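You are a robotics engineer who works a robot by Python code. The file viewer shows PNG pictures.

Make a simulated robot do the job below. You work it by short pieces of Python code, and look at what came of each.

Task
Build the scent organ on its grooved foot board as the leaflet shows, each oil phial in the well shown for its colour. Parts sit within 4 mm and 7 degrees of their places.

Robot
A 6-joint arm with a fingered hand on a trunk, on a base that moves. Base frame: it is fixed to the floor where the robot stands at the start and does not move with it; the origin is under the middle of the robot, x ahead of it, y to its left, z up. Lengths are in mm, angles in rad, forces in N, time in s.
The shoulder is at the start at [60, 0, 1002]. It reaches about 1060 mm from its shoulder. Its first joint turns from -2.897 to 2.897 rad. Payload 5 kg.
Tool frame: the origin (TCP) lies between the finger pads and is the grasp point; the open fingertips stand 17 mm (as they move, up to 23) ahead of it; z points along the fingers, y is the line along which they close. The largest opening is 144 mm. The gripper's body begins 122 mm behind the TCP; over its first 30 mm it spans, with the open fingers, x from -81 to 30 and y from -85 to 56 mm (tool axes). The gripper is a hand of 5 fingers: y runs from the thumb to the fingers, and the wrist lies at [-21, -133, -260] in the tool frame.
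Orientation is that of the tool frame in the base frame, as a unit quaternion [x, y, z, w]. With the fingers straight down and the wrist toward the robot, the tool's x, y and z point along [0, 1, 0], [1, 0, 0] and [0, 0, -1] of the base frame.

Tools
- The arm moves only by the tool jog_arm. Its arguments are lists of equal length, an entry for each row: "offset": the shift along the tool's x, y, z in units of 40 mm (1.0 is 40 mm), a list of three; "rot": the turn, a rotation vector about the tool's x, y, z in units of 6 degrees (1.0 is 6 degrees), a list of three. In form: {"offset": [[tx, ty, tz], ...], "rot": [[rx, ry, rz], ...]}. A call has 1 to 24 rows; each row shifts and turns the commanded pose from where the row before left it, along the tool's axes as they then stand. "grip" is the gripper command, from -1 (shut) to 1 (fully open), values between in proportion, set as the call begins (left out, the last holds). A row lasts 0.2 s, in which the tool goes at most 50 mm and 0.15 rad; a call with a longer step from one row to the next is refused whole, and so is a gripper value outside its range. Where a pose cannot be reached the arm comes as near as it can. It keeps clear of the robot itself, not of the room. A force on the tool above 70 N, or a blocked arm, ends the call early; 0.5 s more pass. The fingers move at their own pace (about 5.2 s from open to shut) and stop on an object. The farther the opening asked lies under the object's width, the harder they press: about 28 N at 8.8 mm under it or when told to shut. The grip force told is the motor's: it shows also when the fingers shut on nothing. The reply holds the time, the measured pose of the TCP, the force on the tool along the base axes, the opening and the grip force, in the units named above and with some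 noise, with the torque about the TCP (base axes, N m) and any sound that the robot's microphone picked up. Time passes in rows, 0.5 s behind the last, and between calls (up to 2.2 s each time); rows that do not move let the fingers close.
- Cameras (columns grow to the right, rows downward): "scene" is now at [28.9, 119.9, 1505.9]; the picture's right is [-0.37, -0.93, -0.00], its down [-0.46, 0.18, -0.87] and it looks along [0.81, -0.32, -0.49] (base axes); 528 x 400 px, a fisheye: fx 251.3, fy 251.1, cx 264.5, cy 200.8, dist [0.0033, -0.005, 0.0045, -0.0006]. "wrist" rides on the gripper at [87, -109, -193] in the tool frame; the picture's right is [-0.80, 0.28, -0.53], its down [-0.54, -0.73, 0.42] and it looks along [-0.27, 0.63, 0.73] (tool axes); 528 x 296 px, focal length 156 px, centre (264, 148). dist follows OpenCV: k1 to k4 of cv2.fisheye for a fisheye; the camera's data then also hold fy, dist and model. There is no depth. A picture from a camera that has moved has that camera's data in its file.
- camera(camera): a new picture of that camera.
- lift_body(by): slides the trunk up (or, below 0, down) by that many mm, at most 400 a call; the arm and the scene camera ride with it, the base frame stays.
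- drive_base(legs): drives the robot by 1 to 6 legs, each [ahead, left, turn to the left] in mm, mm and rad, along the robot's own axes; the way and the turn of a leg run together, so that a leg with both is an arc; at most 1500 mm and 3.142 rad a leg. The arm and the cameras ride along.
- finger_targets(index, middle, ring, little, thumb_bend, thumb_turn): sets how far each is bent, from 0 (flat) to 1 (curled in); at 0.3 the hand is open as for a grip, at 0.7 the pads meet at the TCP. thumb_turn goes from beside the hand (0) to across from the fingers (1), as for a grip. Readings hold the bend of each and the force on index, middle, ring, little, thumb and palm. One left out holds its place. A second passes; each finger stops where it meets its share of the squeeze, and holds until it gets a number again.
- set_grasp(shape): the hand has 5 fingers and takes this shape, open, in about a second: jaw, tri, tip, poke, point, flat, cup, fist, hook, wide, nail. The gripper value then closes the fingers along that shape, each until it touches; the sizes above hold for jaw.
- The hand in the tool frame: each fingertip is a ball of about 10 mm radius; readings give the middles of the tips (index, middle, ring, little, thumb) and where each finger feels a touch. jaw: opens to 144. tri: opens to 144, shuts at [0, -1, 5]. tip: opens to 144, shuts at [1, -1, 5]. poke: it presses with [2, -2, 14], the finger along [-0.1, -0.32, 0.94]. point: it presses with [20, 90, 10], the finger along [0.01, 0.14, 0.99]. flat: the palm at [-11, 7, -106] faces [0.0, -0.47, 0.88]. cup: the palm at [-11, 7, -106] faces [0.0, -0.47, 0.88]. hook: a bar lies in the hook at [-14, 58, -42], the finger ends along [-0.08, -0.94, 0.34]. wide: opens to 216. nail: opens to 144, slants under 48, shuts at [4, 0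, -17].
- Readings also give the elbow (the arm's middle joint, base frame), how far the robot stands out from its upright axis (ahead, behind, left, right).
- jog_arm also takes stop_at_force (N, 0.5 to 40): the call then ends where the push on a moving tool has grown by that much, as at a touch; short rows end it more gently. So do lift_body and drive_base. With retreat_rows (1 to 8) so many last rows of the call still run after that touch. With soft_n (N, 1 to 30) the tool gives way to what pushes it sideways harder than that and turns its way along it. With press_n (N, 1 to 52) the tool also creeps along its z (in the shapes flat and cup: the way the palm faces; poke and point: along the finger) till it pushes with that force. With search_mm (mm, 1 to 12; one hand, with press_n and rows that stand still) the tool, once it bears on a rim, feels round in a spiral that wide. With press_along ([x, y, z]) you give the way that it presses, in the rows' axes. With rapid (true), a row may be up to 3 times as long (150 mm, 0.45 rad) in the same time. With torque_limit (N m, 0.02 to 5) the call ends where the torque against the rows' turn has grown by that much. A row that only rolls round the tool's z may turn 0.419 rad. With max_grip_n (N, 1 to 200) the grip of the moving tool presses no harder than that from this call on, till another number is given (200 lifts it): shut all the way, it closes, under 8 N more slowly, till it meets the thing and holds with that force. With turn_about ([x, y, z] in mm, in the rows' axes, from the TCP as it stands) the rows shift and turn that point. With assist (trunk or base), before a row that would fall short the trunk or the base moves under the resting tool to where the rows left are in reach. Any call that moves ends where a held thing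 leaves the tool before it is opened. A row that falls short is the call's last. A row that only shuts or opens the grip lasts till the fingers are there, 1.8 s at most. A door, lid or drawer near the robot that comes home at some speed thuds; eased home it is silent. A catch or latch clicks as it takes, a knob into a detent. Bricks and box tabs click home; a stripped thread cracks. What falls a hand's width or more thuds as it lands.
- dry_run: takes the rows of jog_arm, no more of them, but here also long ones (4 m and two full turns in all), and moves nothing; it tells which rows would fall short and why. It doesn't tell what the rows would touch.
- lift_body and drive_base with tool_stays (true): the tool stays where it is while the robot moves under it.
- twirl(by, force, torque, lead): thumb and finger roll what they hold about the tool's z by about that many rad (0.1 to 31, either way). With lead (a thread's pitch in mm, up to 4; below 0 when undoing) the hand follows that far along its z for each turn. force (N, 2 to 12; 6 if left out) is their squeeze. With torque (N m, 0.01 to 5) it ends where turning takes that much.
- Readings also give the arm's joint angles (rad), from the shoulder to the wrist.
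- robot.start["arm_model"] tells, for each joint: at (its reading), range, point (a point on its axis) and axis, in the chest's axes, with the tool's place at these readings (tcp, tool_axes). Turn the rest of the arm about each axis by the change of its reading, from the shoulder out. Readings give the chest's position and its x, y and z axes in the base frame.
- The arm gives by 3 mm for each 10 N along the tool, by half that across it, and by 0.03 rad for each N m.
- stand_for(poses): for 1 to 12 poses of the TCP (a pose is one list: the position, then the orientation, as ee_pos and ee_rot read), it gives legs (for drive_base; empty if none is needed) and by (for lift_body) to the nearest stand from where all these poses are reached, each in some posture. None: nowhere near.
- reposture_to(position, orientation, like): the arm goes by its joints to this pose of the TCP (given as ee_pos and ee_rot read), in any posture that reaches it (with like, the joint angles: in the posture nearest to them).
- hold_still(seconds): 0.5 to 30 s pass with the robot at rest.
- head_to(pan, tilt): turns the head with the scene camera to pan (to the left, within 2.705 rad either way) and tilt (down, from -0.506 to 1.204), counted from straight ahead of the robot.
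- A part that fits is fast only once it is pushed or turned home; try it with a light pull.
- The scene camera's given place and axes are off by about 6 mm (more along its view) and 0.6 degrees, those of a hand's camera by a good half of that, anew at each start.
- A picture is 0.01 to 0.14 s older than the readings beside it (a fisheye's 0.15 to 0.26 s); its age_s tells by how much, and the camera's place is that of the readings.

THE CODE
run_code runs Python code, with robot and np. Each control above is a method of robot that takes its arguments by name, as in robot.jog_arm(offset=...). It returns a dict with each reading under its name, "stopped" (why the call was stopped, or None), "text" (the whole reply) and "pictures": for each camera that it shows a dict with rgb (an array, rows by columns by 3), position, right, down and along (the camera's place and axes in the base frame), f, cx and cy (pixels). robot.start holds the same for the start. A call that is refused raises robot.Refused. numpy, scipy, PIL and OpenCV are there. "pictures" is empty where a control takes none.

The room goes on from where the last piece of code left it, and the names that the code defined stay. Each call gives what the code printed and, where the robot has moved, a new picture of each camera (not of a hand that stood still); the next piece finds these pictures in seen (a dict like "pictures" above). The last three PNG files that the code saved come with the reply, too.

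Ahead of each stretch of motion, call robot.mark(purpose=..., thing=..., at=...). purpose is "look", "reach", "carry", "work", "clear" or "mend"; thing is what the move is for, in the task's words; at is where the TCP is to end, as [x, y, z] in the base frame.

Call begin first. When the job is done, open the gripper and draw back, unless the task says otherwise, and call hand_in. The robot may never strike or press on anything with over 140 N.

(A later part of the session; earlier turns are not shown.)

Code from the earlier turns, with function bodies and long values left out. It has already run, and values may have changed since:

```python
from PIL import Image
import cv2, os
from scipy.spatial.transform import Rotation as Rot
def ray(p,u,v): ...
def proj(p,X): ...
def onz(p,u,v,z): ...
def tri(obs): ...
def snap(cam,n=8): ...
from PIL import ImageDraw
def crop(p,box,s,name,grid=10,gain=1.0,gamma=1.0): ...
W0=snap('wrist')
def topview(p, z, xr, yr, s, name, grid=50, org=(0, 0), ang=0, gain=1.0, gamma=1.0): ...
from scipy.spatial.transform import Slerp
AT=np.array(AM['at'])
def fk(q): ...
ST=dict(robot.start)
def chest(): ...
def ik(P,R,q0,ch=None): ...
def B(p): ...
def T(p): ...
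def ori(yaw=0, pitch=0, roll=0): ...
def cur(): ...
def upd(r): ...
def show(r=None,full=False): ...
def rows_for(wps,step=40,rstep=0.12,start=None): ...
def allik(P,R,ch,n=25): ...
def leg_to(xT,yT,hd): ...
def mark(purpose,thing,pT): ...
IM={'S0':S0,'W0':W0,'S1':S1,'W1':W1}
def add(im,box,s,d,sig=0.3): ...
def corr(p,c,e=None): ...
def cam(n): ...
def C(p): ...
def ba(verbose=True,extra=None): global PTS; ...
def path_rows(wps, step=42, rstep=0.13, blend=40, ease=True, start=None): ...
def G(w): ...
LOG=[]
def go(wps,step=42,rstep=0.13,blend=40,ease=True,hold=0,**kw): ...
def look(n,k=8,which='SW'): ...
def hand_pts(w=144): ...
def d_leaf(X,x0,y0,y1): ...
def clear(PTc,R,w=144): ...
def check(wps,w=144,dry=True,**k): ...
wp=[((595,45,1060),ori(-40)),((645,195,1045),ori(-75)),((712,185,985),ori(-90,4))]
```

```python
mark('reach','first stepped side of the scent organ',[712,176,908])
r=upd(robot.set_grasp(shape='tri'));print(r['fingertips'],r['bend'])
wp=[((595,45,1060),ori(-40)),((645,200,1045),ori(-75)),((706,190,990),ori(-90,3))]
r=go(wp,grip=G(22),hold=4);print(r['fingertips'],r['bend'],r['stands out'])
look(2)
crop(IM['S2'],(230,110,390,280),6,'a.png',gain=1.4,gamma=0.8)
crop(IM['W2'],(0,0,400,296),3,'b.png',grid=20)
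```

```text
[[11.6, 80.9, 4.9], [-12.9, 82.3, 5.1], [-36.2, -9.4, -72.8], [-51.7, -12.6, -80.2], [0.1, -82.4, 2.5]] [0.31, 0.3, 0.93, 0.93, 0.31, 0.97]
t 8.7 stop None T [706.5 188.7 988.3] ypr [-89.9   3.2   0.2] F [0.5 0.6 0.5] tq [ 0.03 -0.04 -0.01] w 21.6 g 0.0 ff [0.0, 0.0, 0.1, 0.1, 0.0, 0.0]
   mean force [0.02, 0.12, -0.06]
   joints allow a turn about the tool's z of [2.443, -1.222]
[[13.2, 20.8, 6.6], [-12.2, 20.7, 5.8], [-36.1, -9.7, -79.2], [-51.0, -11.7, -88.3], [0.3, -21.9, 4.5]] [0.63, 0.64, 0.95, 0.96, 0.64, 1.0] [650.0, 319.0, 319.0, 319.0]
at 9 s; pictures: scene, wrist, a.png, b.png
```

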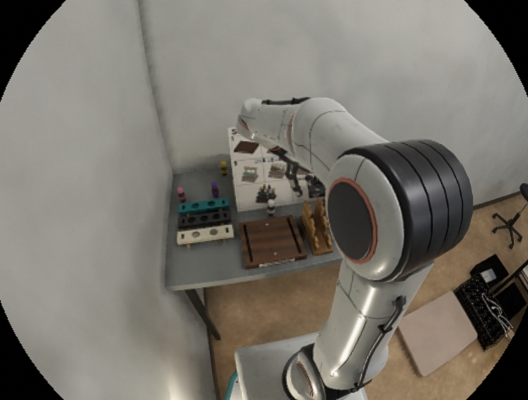

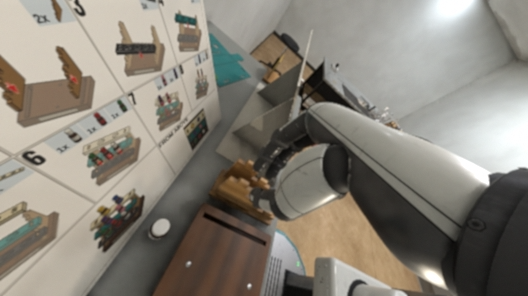

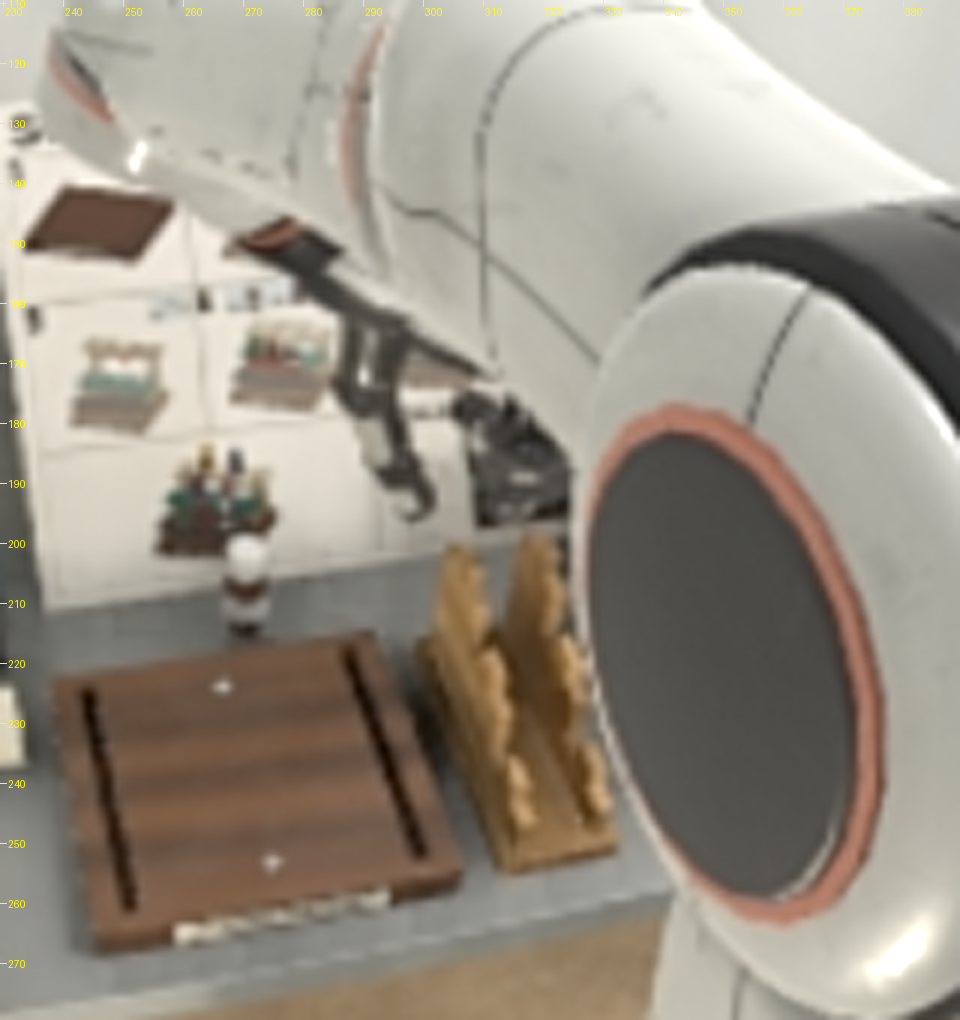

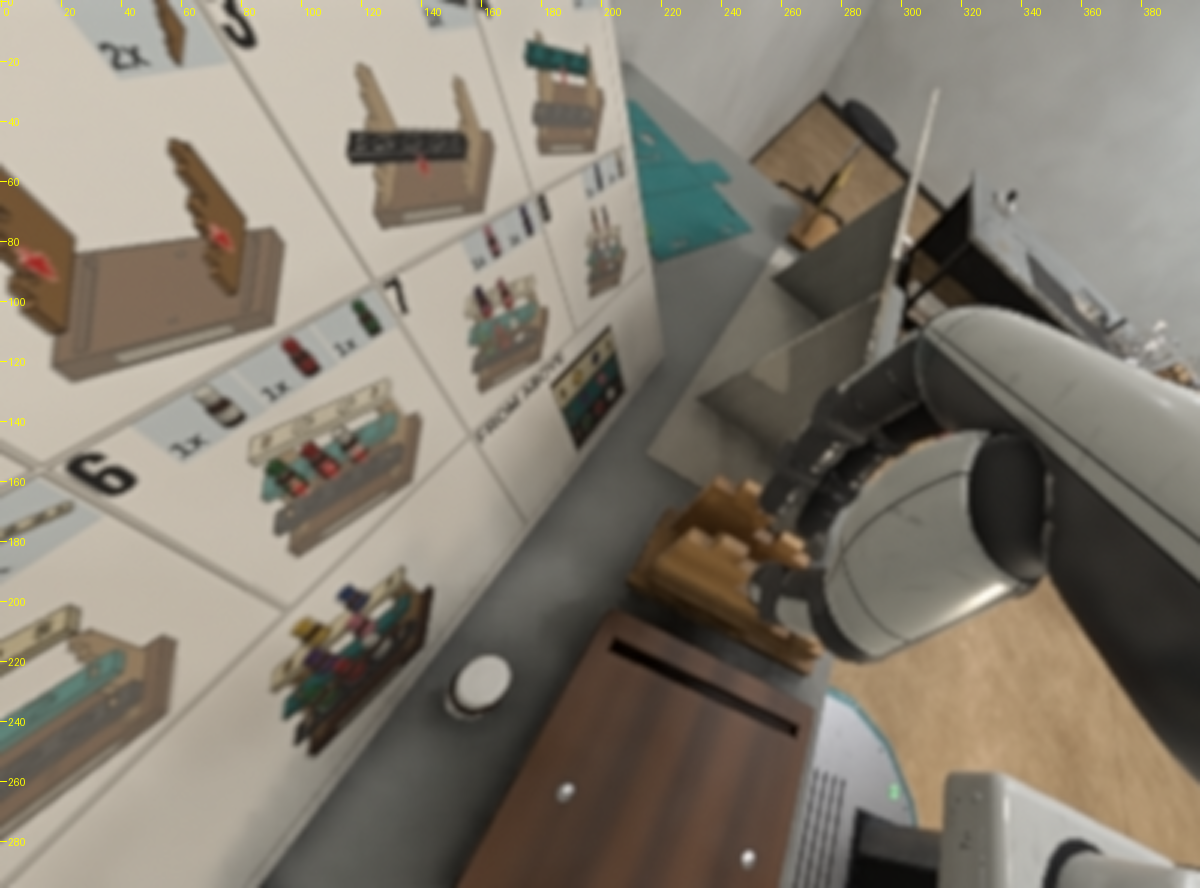

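```python
def planeview(p,o,ex,ey,w,h,s,name,gain=1.0,gamma=1.0,grid=0,lab=None):
    a_,b_=np.meshgrid((np.arange(int(w*s))+.5)/s,(np.arange(int(h*s))+.5)/s)
    P=B(np.array(o)+a_.reshape(-1,1)*np.array(ex)+b_.reshape(-1,1)*np.array(ey))
    uv=proj(p,P).astype(np.float32)
    if p.get('model')!='fisheye': uv[((P-p['position'])@p['along'])<=0]=-10
    im=cv2.remap(p.get('f32',p['rgb']).astype(np.float32),uv[:,0].reshape(a_.shape),uv[:,1].reshape(a_.shape),cv2.INTER_CUBIC)
    im=Image.fromarray((255*np.clip(im*gain/255,0,1)**gamma).astype(np.uint8))
    if name: im.save(name)
    return im
def top(p,z,xr,yr,s,name,grid=10,gain=1.3,gamma=.8):
    im=planeview(p,(xr[1],yr[1],z),(0,-1,0),(-1,0,0),yr[1]-yr[0],xr[1]-xr[0],s,None,gain,gamma); d=ImageDraw.Draw(im)
    xs=range(-(-int(xr[0])//grid)*grid,int(xr[1])+1,grid); ys=range(-(-int(yr[0])//grid)*grid,int(yr[1])+1,grid)
    for x in xs:
        d.text((2,(xr[1]-x)*s-5),str(x),fill=(255,255,0))
        for y in ys: u,v=(yr[1]-y)*s,(xr[1]-x)*s; d.ellipse([u-1,v-1,u+1,v+1],fill=(0,255,255))
    for y in ys: d.text(((yr[1]-y)*s-8,2),str(y),fill=(255,255,0))
    if name: im.save(name)
    return im
def side(p,y,xr,zr,s,name,grid=10,gain=1.3,gamma=.8):
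    im=planeview(p,(xr[0],y,zr[1]),(1,0,0),(0,0,-1),xr[1]-xr[0],zr[1]-zr[0],s,None,gain,gamma); d=ImageDraw.Draw(im)
    xs=range(-(-int(xr[0])//grid)*grid,int(xr[1])+1,grid); zs=range(-(-int(zr[0])//grid)*grid,int(zr[1])+1,grid)
    for z in zs:
        d.text((2,(zr[1]-z)*s-5),str(z),fill=(255,255,0))
        for x in xs: u,v=(x-xr[0])*s,(zr[1]-z)*s; d.ellipse([u-1,v-1,u+1,v+1],fill=(0,255,255))
    for x in xs: d.text(((x-xr[0])*s-8,2),str(x),fill=(255,255,0))
    if name: im.save(name)
    return im
planeview(cam('W2'),(970,396,1091),(0,-1,0),(-.49,0,-.872),421,304,3,'a.png',1.25,.9)
crop(IM['W2'],(140,150,290,296),8,'b.png',grid=5,gain=1.5,gamma=.8)
```

```text
at 9 s; pictures: a.png, b.png
```

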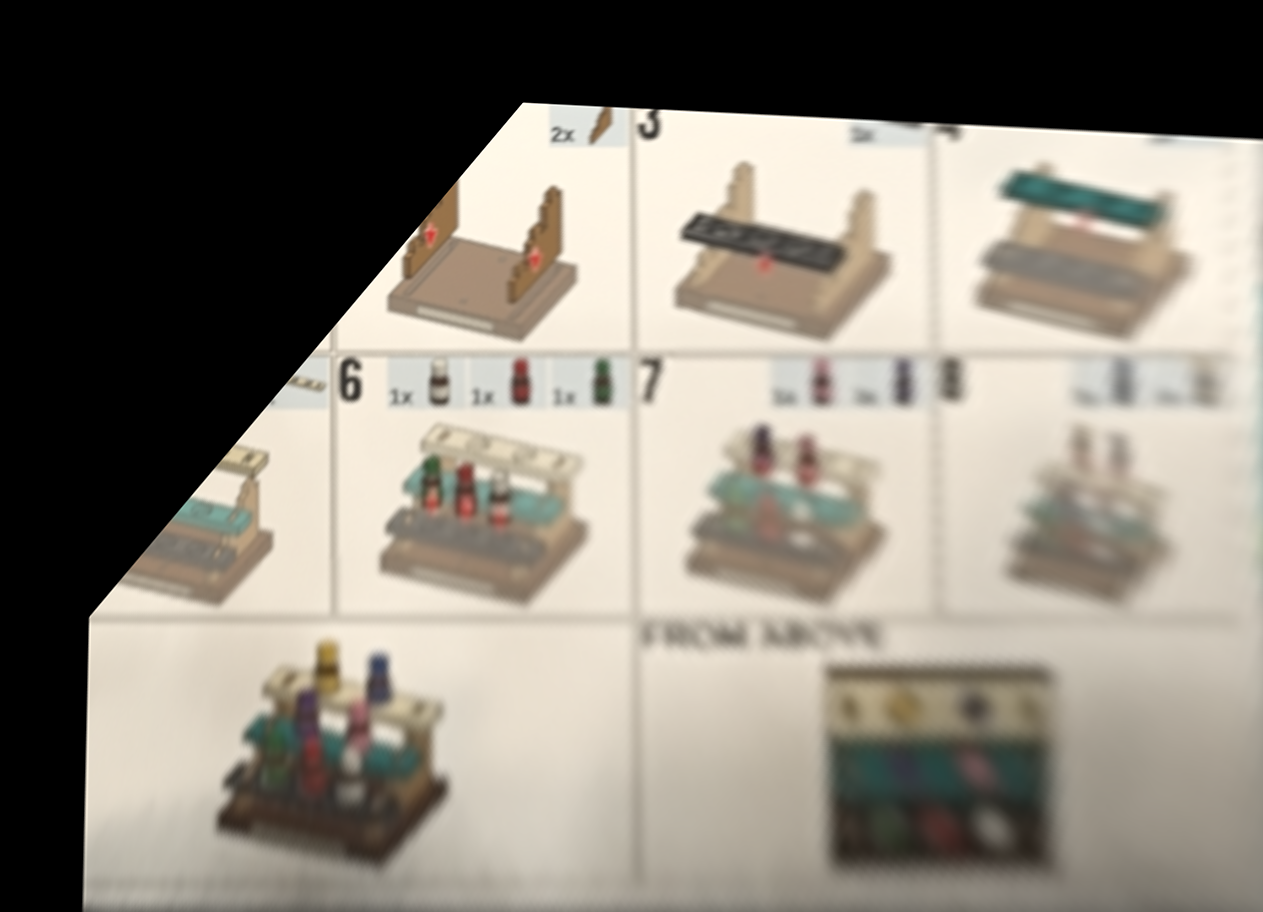

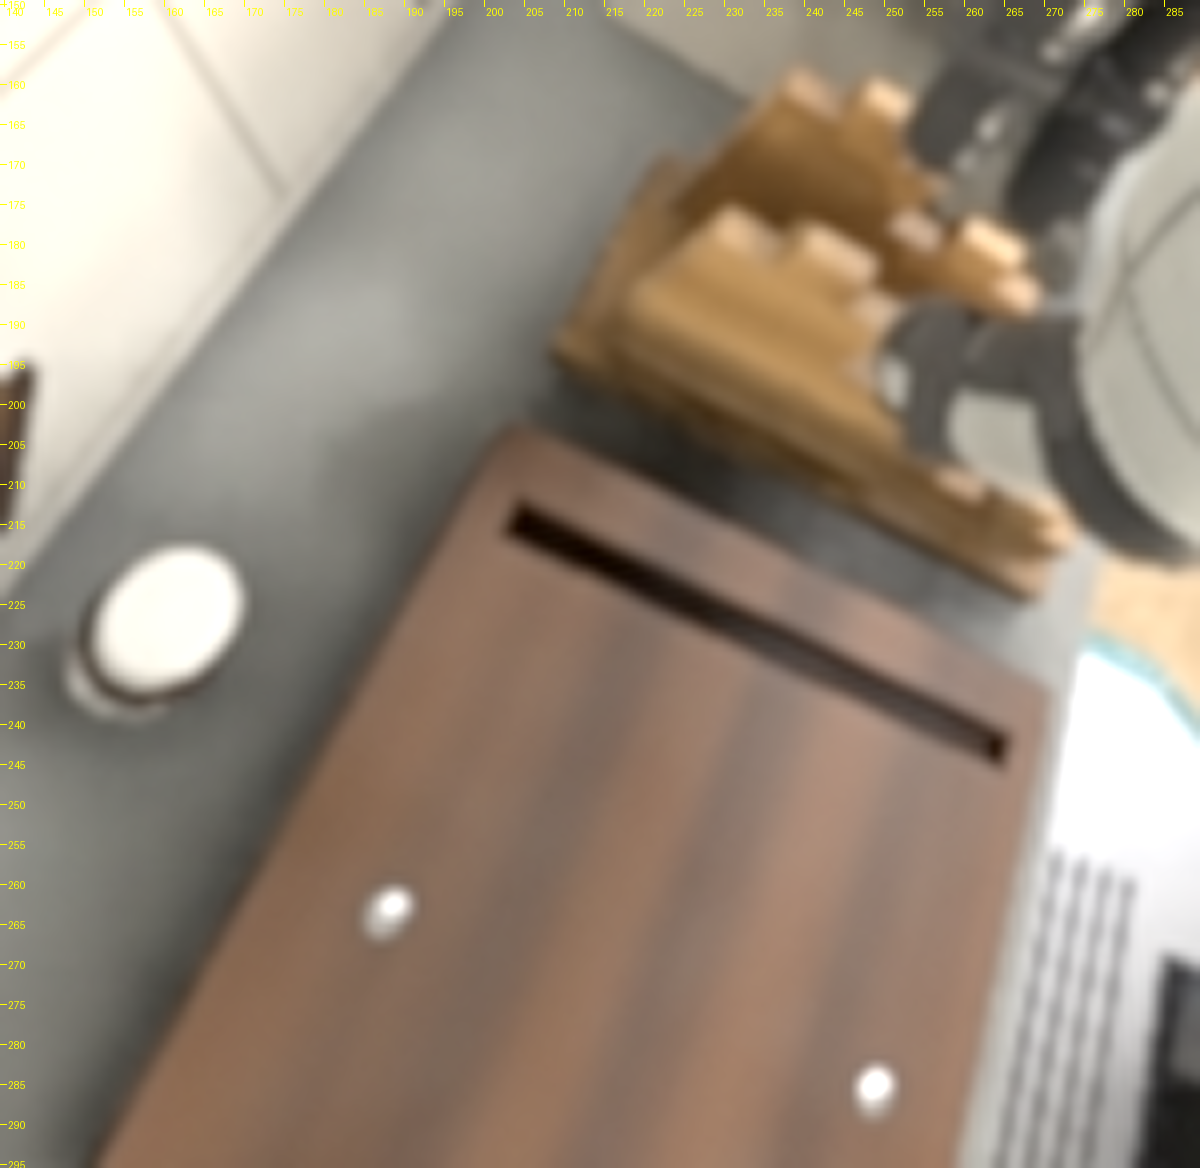

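```python
add('W2',(140,150),8,dict(sF=(874,1090),sB=(388,913),gRB=(511,518),gRF=(1007,752),white=(168,617,.7),A3=(836,254,.6),B3=(885,102,.7),B2=(995,243,.8),bBR=(508,419,.6),bFR=(1056,692,.8),rFL=(1033,596,.8)))
add('W1',(140,65),10,dict(bBR=(563,437,.7)))
add('S1',(230,190),10,dict(bBR=(614,258,.6),bFR=(768,650,.7)))
add('S2',(230,110),6,dict(sF=(271,861),sB=(222,686),gLF=(129,911),gLB=(88,688),gRF=(421,857),gRB=(350,650)),0.35)
ba()
a=side(cam('W2'),PTS['A3'][1]+4,(570,760),(820,945),5,None); b=side(cam('W0'),PTS['A3'][1]-4,(570,760),(820,945),5,None)
def stack(ims,name,hor=False):
    Image.fromarray(np.concatenate([np.array(i) for i in ims],1 if hor else 0)).save(name)
stack([a,b],'a.png')
top(cam('W2'),PTS['gRB'][2],(560,800),(100,330),4,'b.png')
```

```text
cost 35.02529311686818 n 170
{'S': array([ 0.991,  0.977,  0.345, -0.013,  0.004,  0.002]), 'W': array([ 0.464,  0.921, -3.624,  0.002,  0.001,  0.004])} [2.203 2.525 2.84  0.004 0.003 0.003 1.372 1.346 2.295 0.002 0.003 0.002]
A1 [611.7 175.2 874.5] [2.4 1.5 4. ] W1:0.2 W0:0.2 S1:0.6
A2 [661.5 175.4 903.2] [2.7 1.5 3.9] W1:0.5 W0:0.1 S1:1.2
A3 [715.4 174.6 933.1] [1.3 1.2 2.9] W1:0.9 W0:0.9 S1:1.4 W2:0.2
B1 [614.6 130.2 871.9] [2.5 1.5 4.1] W1:0.8 W0:0.6 S1:0.5
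B2 [663.4 131.1 903. ] [1.5 1.3 3.1] W1:0.1 W0:0.4 S1:0.5 W2:0.4
B3 [717.5 130.4 931.4] [1.4 1.3 2.9] W1:0.5 W0:0.6 S1:0.7 W2:0.2
bBL [752.  399.9 846.5] [2.1 1.8 2.8] W1:0.3 W0:0.2 S1:0.4
bBR [750.  211.3 846.4] [1.3 1.3 2.8] W2:0.4 W1:0.4 S1:0.5
bFL [578.1 399.2 846.4] [1.7 1.8 2.8] W1:0.2 W0:0.3 S1:1.1
bFR [578.2 211.2 846.5] [2.  1.7 2.8] W2:0.3 S1:0.4
cSL [723.2 589.4 849.8] [2.1 2.2 3.1] W1:0.1 S0:0.1 S1:0.1
cSR [723.5 440.1 849.8] [1.7 1.7 3.1] W1:0.1 W0:0.1 S0:0.2 S1:0.3
cW1 [723.3 544.8 849.8] [2.  2.1 3.1] W1:0.1 S1:0.2
cW2 [723.1 484.9 849.8] [1.8 1.8 3.1] W1:0.1 S1:0.1
cardBL [591.1  81.4 827.3] [2.  1.4 4. ] W1:0.4 W0:0.2 S1:0.2
cardTL [ 741.   80. 1088.] [3.9 2.2 3.5] S0:1.2 W0:2.5 W1:1.0 S1:0.4
gLB [738.9 380.5 846.5] [1.5 1.5 2.8] W1:0.2 W0:0.2 S0:0.1 S1:0.1 S2:0.4
gLF [589.7 381.1 846.4] [1.3 1.6 2.8] W1:0.3 W0:0.0 S0:0.1 S1:0.4 S2:0.2
gRB [738.4 230.4 846.5] [1.  1.1 2.8] W1:0.1 S0:0.4 S1:0.1 W2:0.1 S2:0.7
gRF [589.2 230.6 846.6] [1.1 1.1 2.7] W1:0.2 W0:0.2 S0:0.2 S1:0.3 W2:0.1 S2:0.3
kSL [791.9 590.  849.8] [2.3 2.2 3.1] W1:0.1 S0:0.2 S1:0.0
kSR [791.7 440.2 849.8] [1.9 1.7 3.1] W1:0.2 W0:0.1 S0:0.1 S1:0.2
kW2 [791.7 515.  849.8] [2.1 1.9 3.1] W1:0.1 S1:0.1
kW3 [791.6 470.7 849.7] [2.  1.8 3.1] W1:0.1 S1:0.2
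lBL [821.7 394.6 825.9] [3.5 2.  4.1] W1:0.1 W0:0.1 S0:0.3 S1:0.2
lTL [ 966.7  392.2 1091.4] [10.4  2.9  6. ] S1:0.1 S0:0.1
lTR [ 970.1  -26.7 1090.5] [4.6 2.6 3.6] S1:0.5 S0:0.2 W0:0.3 W1:0.2
pink [924.7 597.3 888.2] [15.   3.2 11.3] S0:0.4 S1:0.3
purple [925.4 465.3 887.4] [5.8 2.4 4.8] W1:0.1 S0:0.3 S1:0.2
rFL [582.5 186.3 832.8] [1.5 1.3 3.2] W1:0.3 W0:0.3 S0:0.5 S1:0.5 W2:0.6
rFR [580.9 119.  834.3] [2.1 1.4 4. ] W1:0.1 W0:0.2 S0:0.6 S1:0.3
sB [724.2 305.5 847.6] [1.1 1.3 2.9] W1:0.1 W0:0.1 S0:0.1 S1:0.2 W2:0.1 S2:0.1
sF [604.  305.4 846.6] [1.2 1.3 2.7] W1:0.2 W0:0.3 S0:0.2 S1:0.3 W2:0.1 S2:0.3
tSL [858.9 590.  849.8] [2.5 2.1 3.1] W1:0.0 S0:0.0 S1:0.1
tSR [859.5 440.  849.8] [2.1 1.7 3.1] W1:0.1 W0:0.2 S0:0.3 S1:0.1
white [792.4 277.9 883.3] [1.4 1.3 3.3] W1:0.4 W0:0.2 S0:0.3 S1:0.4 W2:0.3
at 9 s; pictures: a.png, b.png
```

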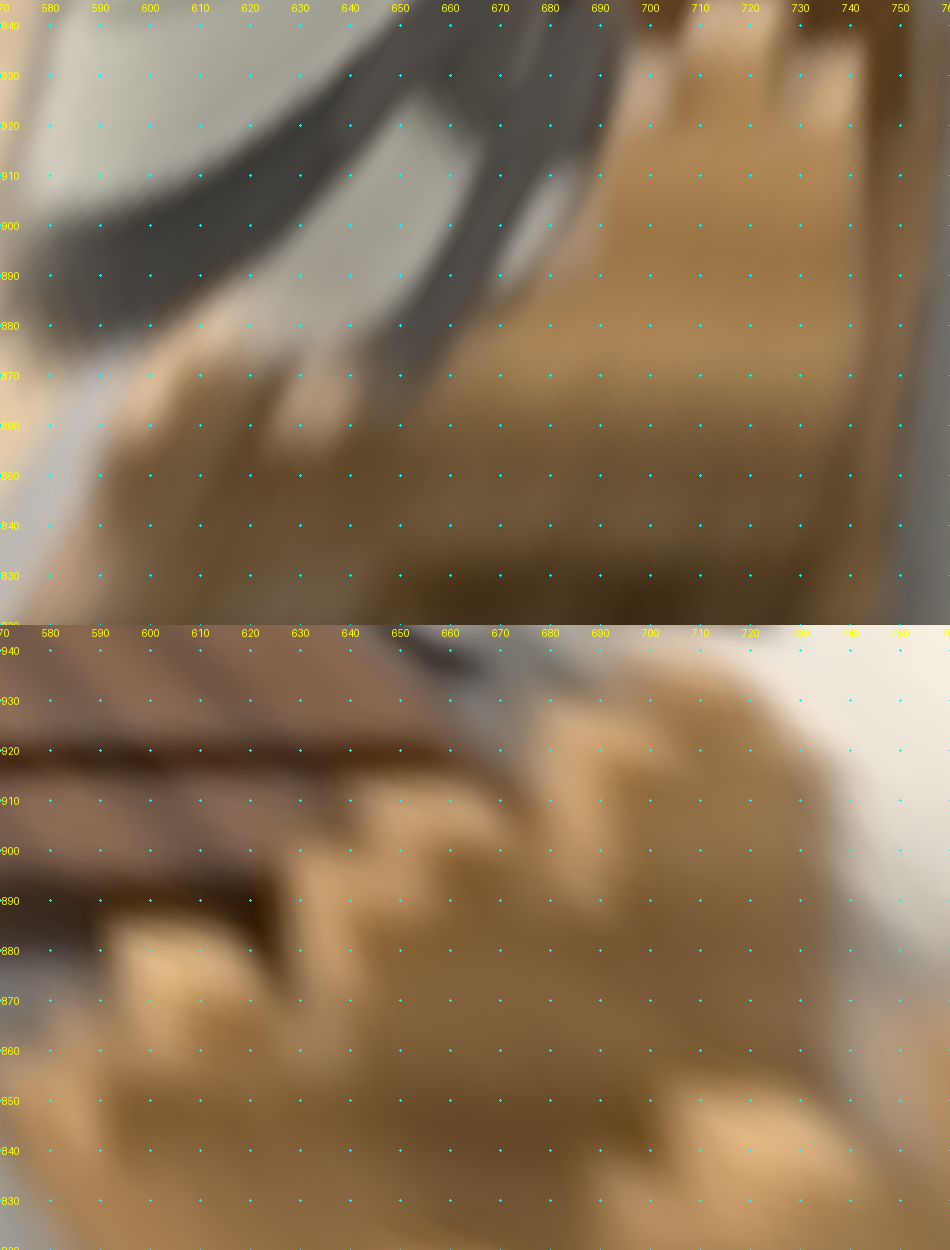

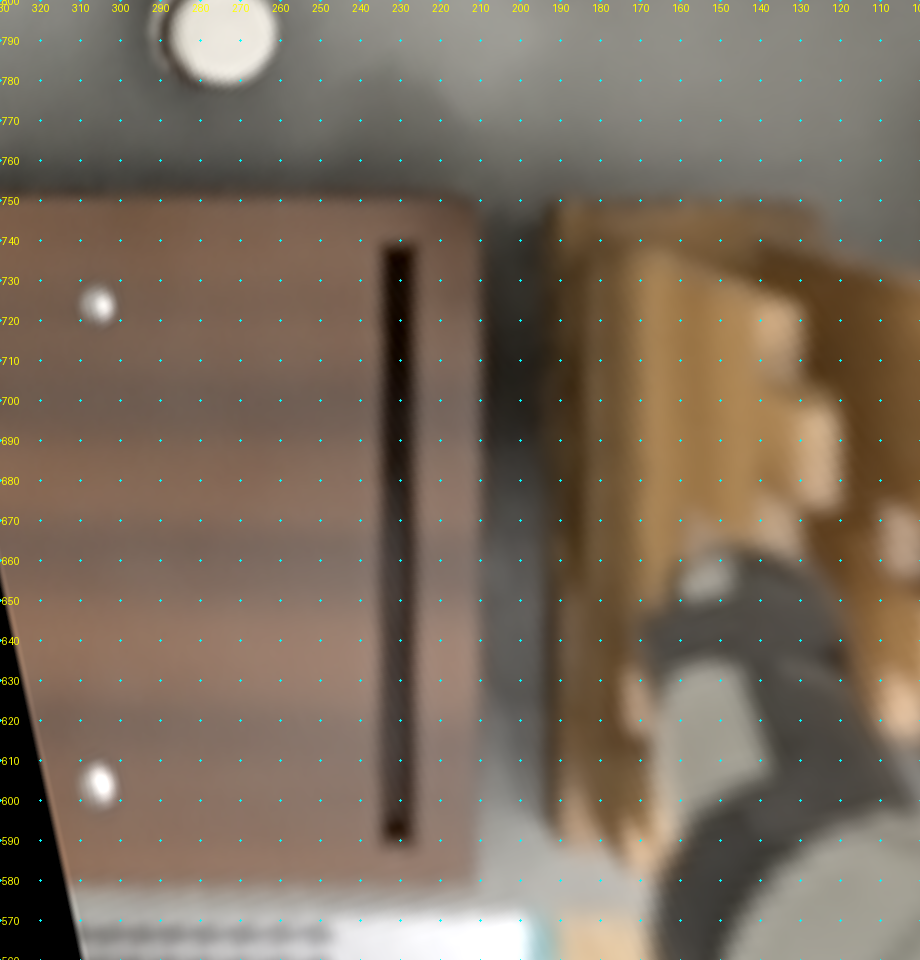

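```python
print([T(robot.camera(camera='wrist')['pictures']['wrist']['position']) for _ in range(3)])
r=go([((714,175.5,955),ori(-90,3.5))])
r=go([((714,175.5,910),ori(-90,3.5))],step=6,stop_at_force=4,ease=False)
look(3)
crop(IM['S3'],(230,150,350,280),8,'a.png',gain=1.4,gamma=0.8)
crop(IM['W3'],(140,90,340,296),5,'b.png',gain=1.4,gamma=0.8)
```

```text
[array([ 794.487,  308.448, 1175.8  ]), array([ 794.487,  308.448, 1175.8  ]), array([ 794.487,  308.448, 1175.8  ])]
t 9.3 stop None T [712.7 176.6 954.8] ypr [-90.1   3.4  -0.4] F [-0.5  1.3  0. ] tq [-0.07 -0.02  0.01] w 21.6 g 0.0 ff [0.0, 0.0, 0.0, 0.0, 0.0, 0.0]
   joints allow a turn about the tool's z of [2.443, -1.222]
t 11.2 stop stopped in row 6: the force on the tool changed by as much as was asked; the commanded pose now lies on the row's line, as far along as the tool got T [712.7 174.  930.6] ypr [-90.1   3.6  -0.3] F [-0.1  0.1  0.6] tq [0.02 0.04 0.  ] w 21.6 g 0.0 ff [0.1, 0.5, 0.1, 0.1, 0.0, 0.0]
   touch [None, [-7.7, 43.4, 3.2], None, None, None]
   joints allow a turn about the tool's z of [2.443, -1.047]
   stopped in row 6 the force on the tool changed by as much as was asked; the commanded pose now lies on the row's line, as far along as the tool got
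at 11 s; pictures: scene, wrist, a.png, b.png
```

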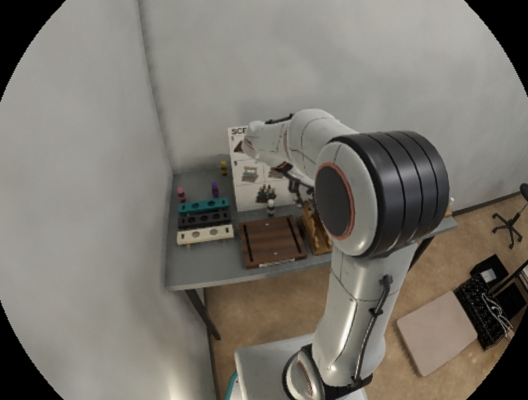

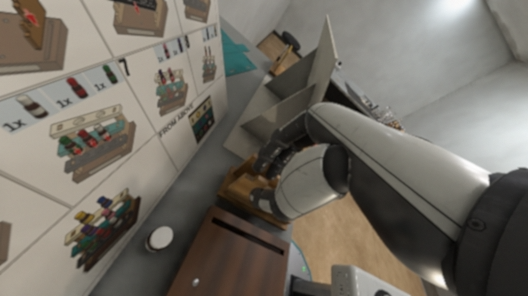

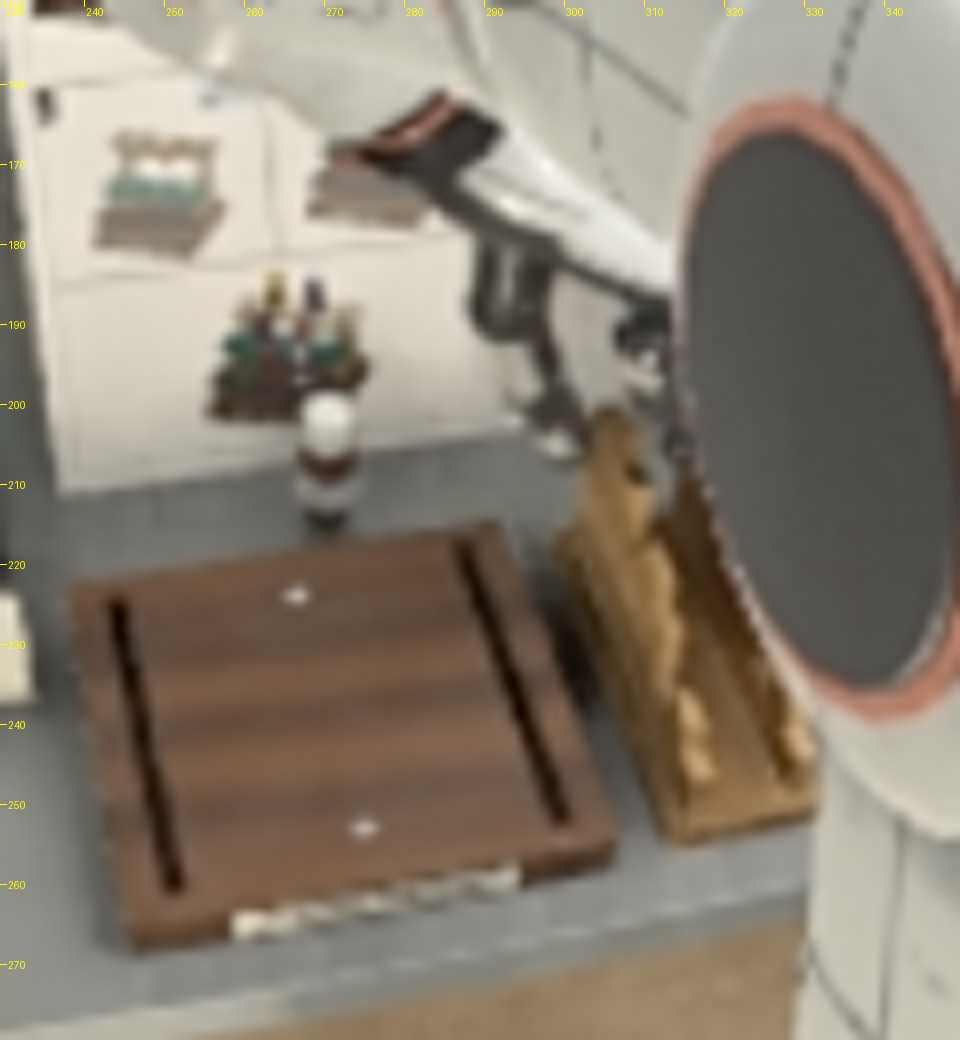

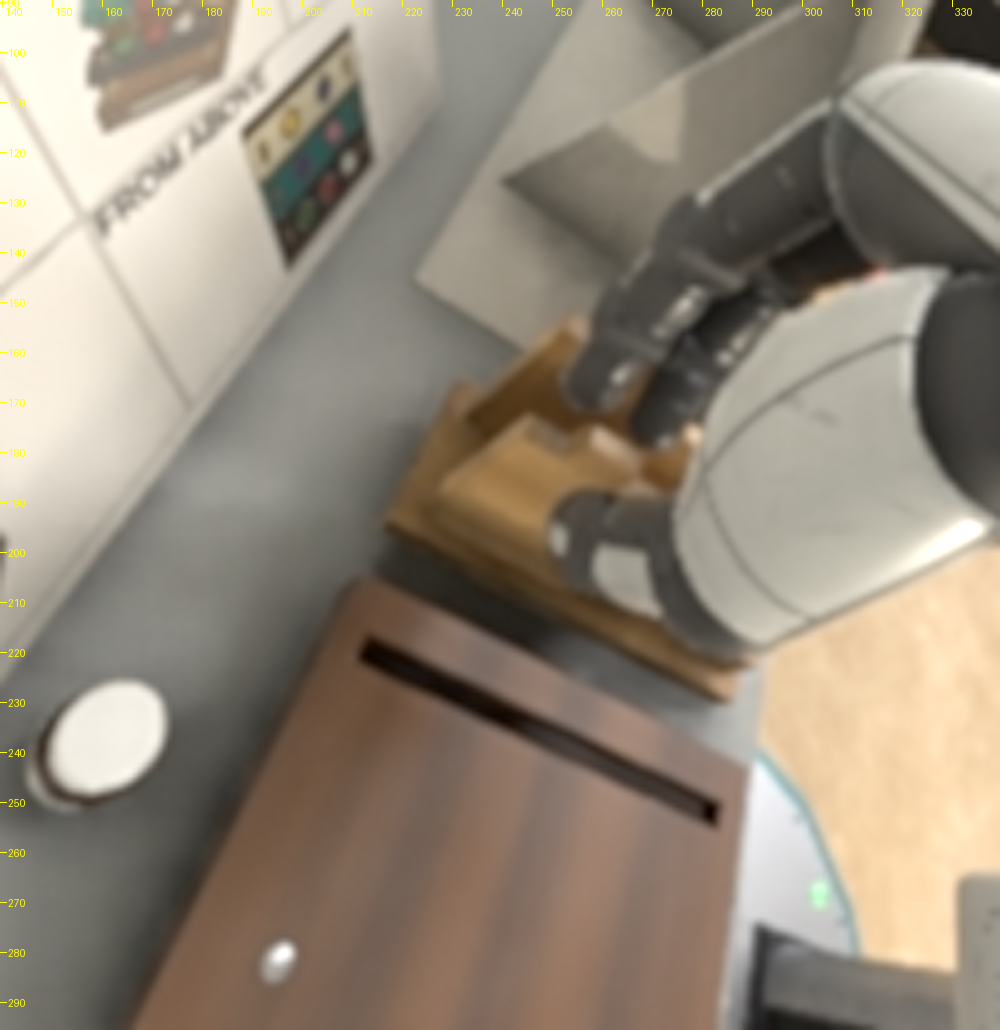

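```python
def toolview(n,x,yr,zr,s,name):
    p=cam(n); st=IM[n]['st']; P=np.array(st['ee_pos']); R=Rot.from_quat(st['ee_rot']).as_matrix()
    o=T(P+R@[x,yr[0],zr[0]])
    im=planeview(p,o,T(R[:,1]),T(R[:,2]),yr[1]-yr[0],zr[1]-zr[0],s,None,1.6,.7); d=ImageDraw.Draw(im)
    for z in range(zr[0],zr[1],10):
        d.text((2,(z-zr[0])*s-5),str(z),fill=(255,255,0))
        for y in range(yr[0],yr[1],10): u,v=(y-yr[0])*s,(z-zr[0])*s; d.ellipse([u-1,v-1,u+1,v+1],fill=(0,255,255))
    for y in range(yr[0],yr[1],10): d.text(((y-yr[0])*s-8,2),str(y),fill=(255,255,0))
    if name: im.save(name)
    return im
IM['W1']['st']=dict(ee_pos=B([531.6,22,1058.6]),ee_rot=Rot.from_matrix(ori(-.1)).as_quat())
toolview('W2',14,(-40,130),(-130,40),6,'a.png')
toolview('W1',10,(-40,130),(-130,40),6,'b.png')
for n in('W2','W3'):
    st=IM[n]['st']; R=Rot.from_quat(st['ee_rot']).as_matrix(); print(R.T@(IM[n]['position']-st['ee_pos']),R.T@IM[n]['along'])
for l in LOG:
    p,R,_=fk(np.array(l['joint angles'])); print(T(l['ee_pos']),T(np.array(l['chest axes']).T@p+l['chest position']),T(l['chest position']),p)
print(r['text'])
```

```text
[  88.72  -108.994 -193.649] [-0.271  0.624  0.733]
[  87.972 -110.138 -192.284] [-0.267  0.628  0.731]
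[706.49  188.653 988.3  ] [706.575 188.673 988.374] [ 162.37  286.89 1001.8 ] [544.295 -97.709 -13.029]
[712.662 176.606 954.8  ] [712.28  176.713 955.723] [ 162.37  286.89 1001.9 ] [ 550.044 -109.71   -45.781]
[712.699 174.035 930.6  ] [713.141 174.533 929.907] [ 162.37  286.89 1001.8 ] [ 550.924 -111.818  -71.497]
clock: 11.2
ee_pos: [733.6, -7.7, 930.6]
ee_rot: [0.992, -0.126, -0.007, 0.031]
force: [-0.1, 0.1, 0.6]
wrist_torque: [0.03, 0.03, 0.0]
width: 21.6
grip_force: 0.0
shape: tri
bend: [0.63, 0.64, 0.95, 0.96, 0.64, 1.0]
finger forces: [0.1, 0.5, 0.1, 0.1, 0.0, 0.0]
fingertips: [[13.2, 20.8, 6.6], [-12.2, 20.7, 5.8], [-36.1, -9.7, -79.2], [-51.0, -11.7, -88.3], [0.3, -21.9, 4.5]]
touch: [-, [-7.7, 43.4, 3.2], -, -, -]
joint angles: [-0.08, 0.159, 0.0, 1.915, -1.183, 1.484, 1.536]
elbow: [377.2, 209.6, 1345.8]
joints allow a turn about the tool's z of: [2.443, -1.047]
trunk travel left (down, up): [-411.0, 179.0]
robot x, y, heading: [228.9, 238.8, -0.258]
stands out: [658.0, 319.0, 319.0, 319.0]
chest position: [228.3, 237.8, 1001.8]
chest axes: [[0.9687, -0.2483, -0.0008], [0.2483, 0.9687, -0.0004], [0.0009, 0.0002, 1.0]]
head pan, tilt: [-0.199, 0.752]
stopped in row 6: the force on the tool changed by as much as was asked; the commanded pose now lies on the row's line, as far along as the tool got
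at 11 s; pictures: a.png, b.png
```

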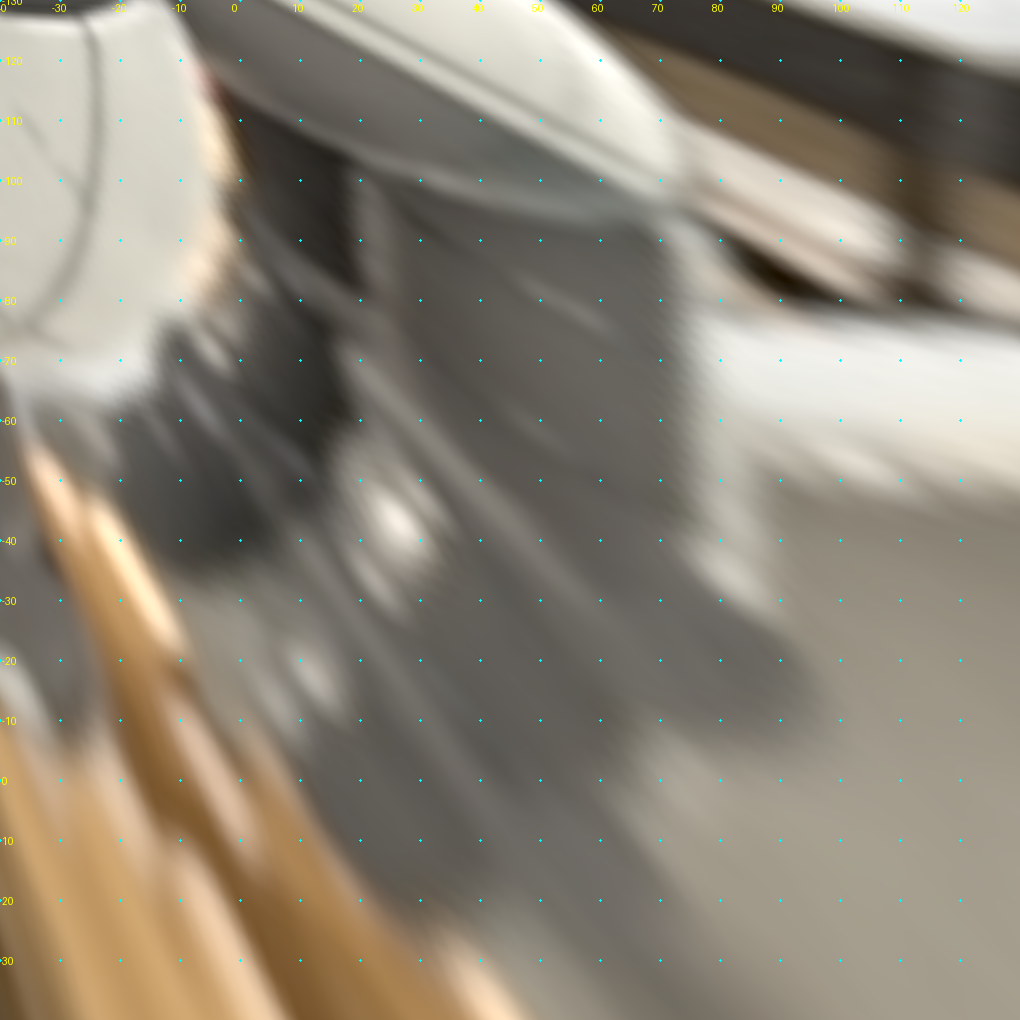

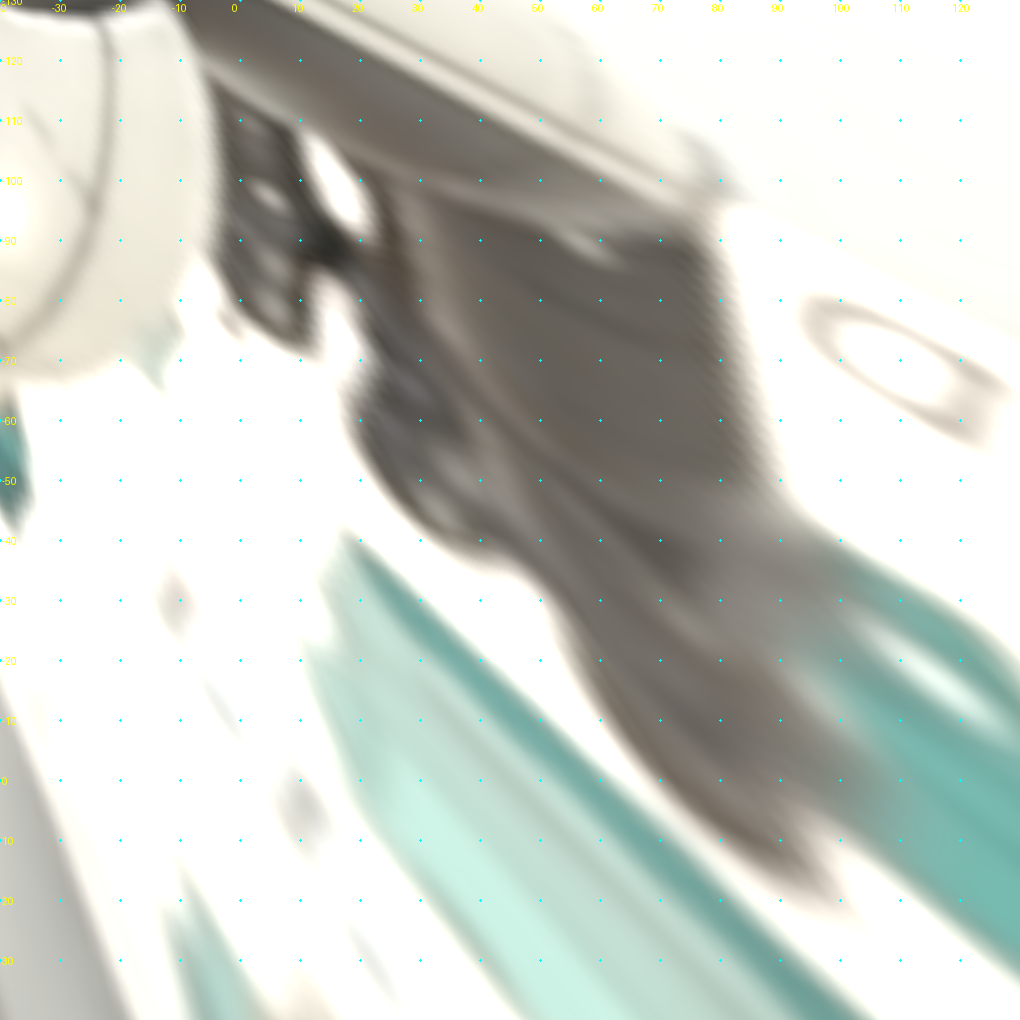

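```python
add('W3',(140,90),5,dict(sB=(279,961),gRB=(363,647),gRF=(717,815),white=(110,738,.7),A3=(616,448,.6),bBR=(356,574,.6),bFR=(753,765,.8),rFL=(729,697,.8)))
ba(False)
for n in('A3','B3','gRF','gRB','gLF','gLB','white'):print(n,PTS[n])
for n in('W2','W3'):
    st=IM[n]['st']; p,R,_=fk(np.array(st['joint angles'])); Cc=np.array(st['chest axes']).T; p=Cc@p+st['chest position']; R=Cc@R; print(R.T@(IM[n]['position']-p),R.T@IM[n]['along'],R.T@IM[n]['right'])
st=robot.start; p,R,_=fk(np.array(st['joint angles'])); Cc=np.array(st['chest axes']).T; p=Cc@p+st['chest position']; R=Cc@R; print(R.T@(W0['position']-p),R.T@W0['along'],R.T@W0['right'])
p,R,_=fk(AT);p=Cc@p+st['chest position']; R=Cc@R; print(R.T@(W0['position']-p),R.T@W0['along'],R.T@W0['right'])
def over(p,box,s,lines,name,gain=1.4,gamma=.8,col=(0,255,255),grid=10):
    im=crop(p,box,s,'/tmp/_t.png',grid=grid,gain=gain,gamma=gamma); d=ImageDraw.Draw(im)
    for L in lines:
        uv=(proj(p,B(L))-box[:2]+.5)*s; d.line([tuple(x) for x in uv],fill=col)
    if name: im.save(name)
    return im
def sph(p,cT,r):
    v=np.array(cT)-T(p['position']); v/=np.linalg.norm(v); a=np.cross(v,[0,0,1.]);a/=np.linalg.norm(a);b=np.cross(v,a)
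    t=np.linspace(0,2*np.pi,30)[:,None]; return cT+r*(np.cos(t)*a+np.sin(t)*b)
def tipsT(st=None):
    st=st or ST; return T(np.array(st['ee_pos'])+np.array(st['fingertips'])@Rot.from_quat(st['ee_rot']).as_matrix().T)
PROF=np.array([(-74.5,0),(-74.5,29),(-60,29),(-59,43),(-41,43),(-40,29),(-25,29),(-25,59),(-10,59),(-9,73),(9,73),(10,59),(25,59),(25,89),(40,89),(41,103),(59,103),(60,89),(74.5,89),(74.5,0),(-74.5,0)],float)
def cheek(c,R=np.eye(3),t=7.5): return [np.array(c)+np.c_[PROF[:,0],np.full(len(PROF),y),PROF[:,1]]@R.T for y in(t/2,-t/2)]
p=cam('W3'); over(p,(205,140,305,240),11,[sph(p,t,10) for t in tipsT()[[0,1,4]]]+cheek((665.5,175,829))+cheek((665.5,130.5,829)),'a.png')
p=cam('S3'); over(p,(280,170,340,260),11,[sph(p,t,10) for t in tipsT()[[0,1,4]]]+cheek((665.5,175,829)),'b.png')
```

```text
cost 37.85464456861282 n 186
{'S': array([ 1.   ,  0.979,  0.238, -0.013,  0.004,  0.002]), 'W': array([ 0.411,  0.924, -3.669,  0.002,  0.001,  0.004])} [2.19  2.519 2.825 0.004 0.003 0.003 1.357 1.333 2.246 0.002 0.003 0.002]
A3 [715.001 174.516 933.52 ]
B3 [717.54  130.287 931.438]
gRF [589.386 230.495 846.4  ]
gRB [738.497 230.24  846.334]
gLF [589.749 381.003 846.216]
gLB [738.919 380.445 846.349]
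white [791.961 278.208 883.359]
[  88.023 -109.597 -193.498] [-0.268  0.626  0.732] [-0.795  0.285 -0.535]
[  87.434 -109.373 -193.116] [-0.267  0.627  0.732] [-0.796  0.285 -0.534]
[  86.849 -109.653 -193.679] [-0.27   0.628  0.73 ] [-0.796  0.282 -0.536]
[  86.806 -109.725 -193.253] [-0.268  0.627  0.732] [-0.796  0.283 -0.535]
at 11 s; pictures: a.png, _t.png, b.png
```

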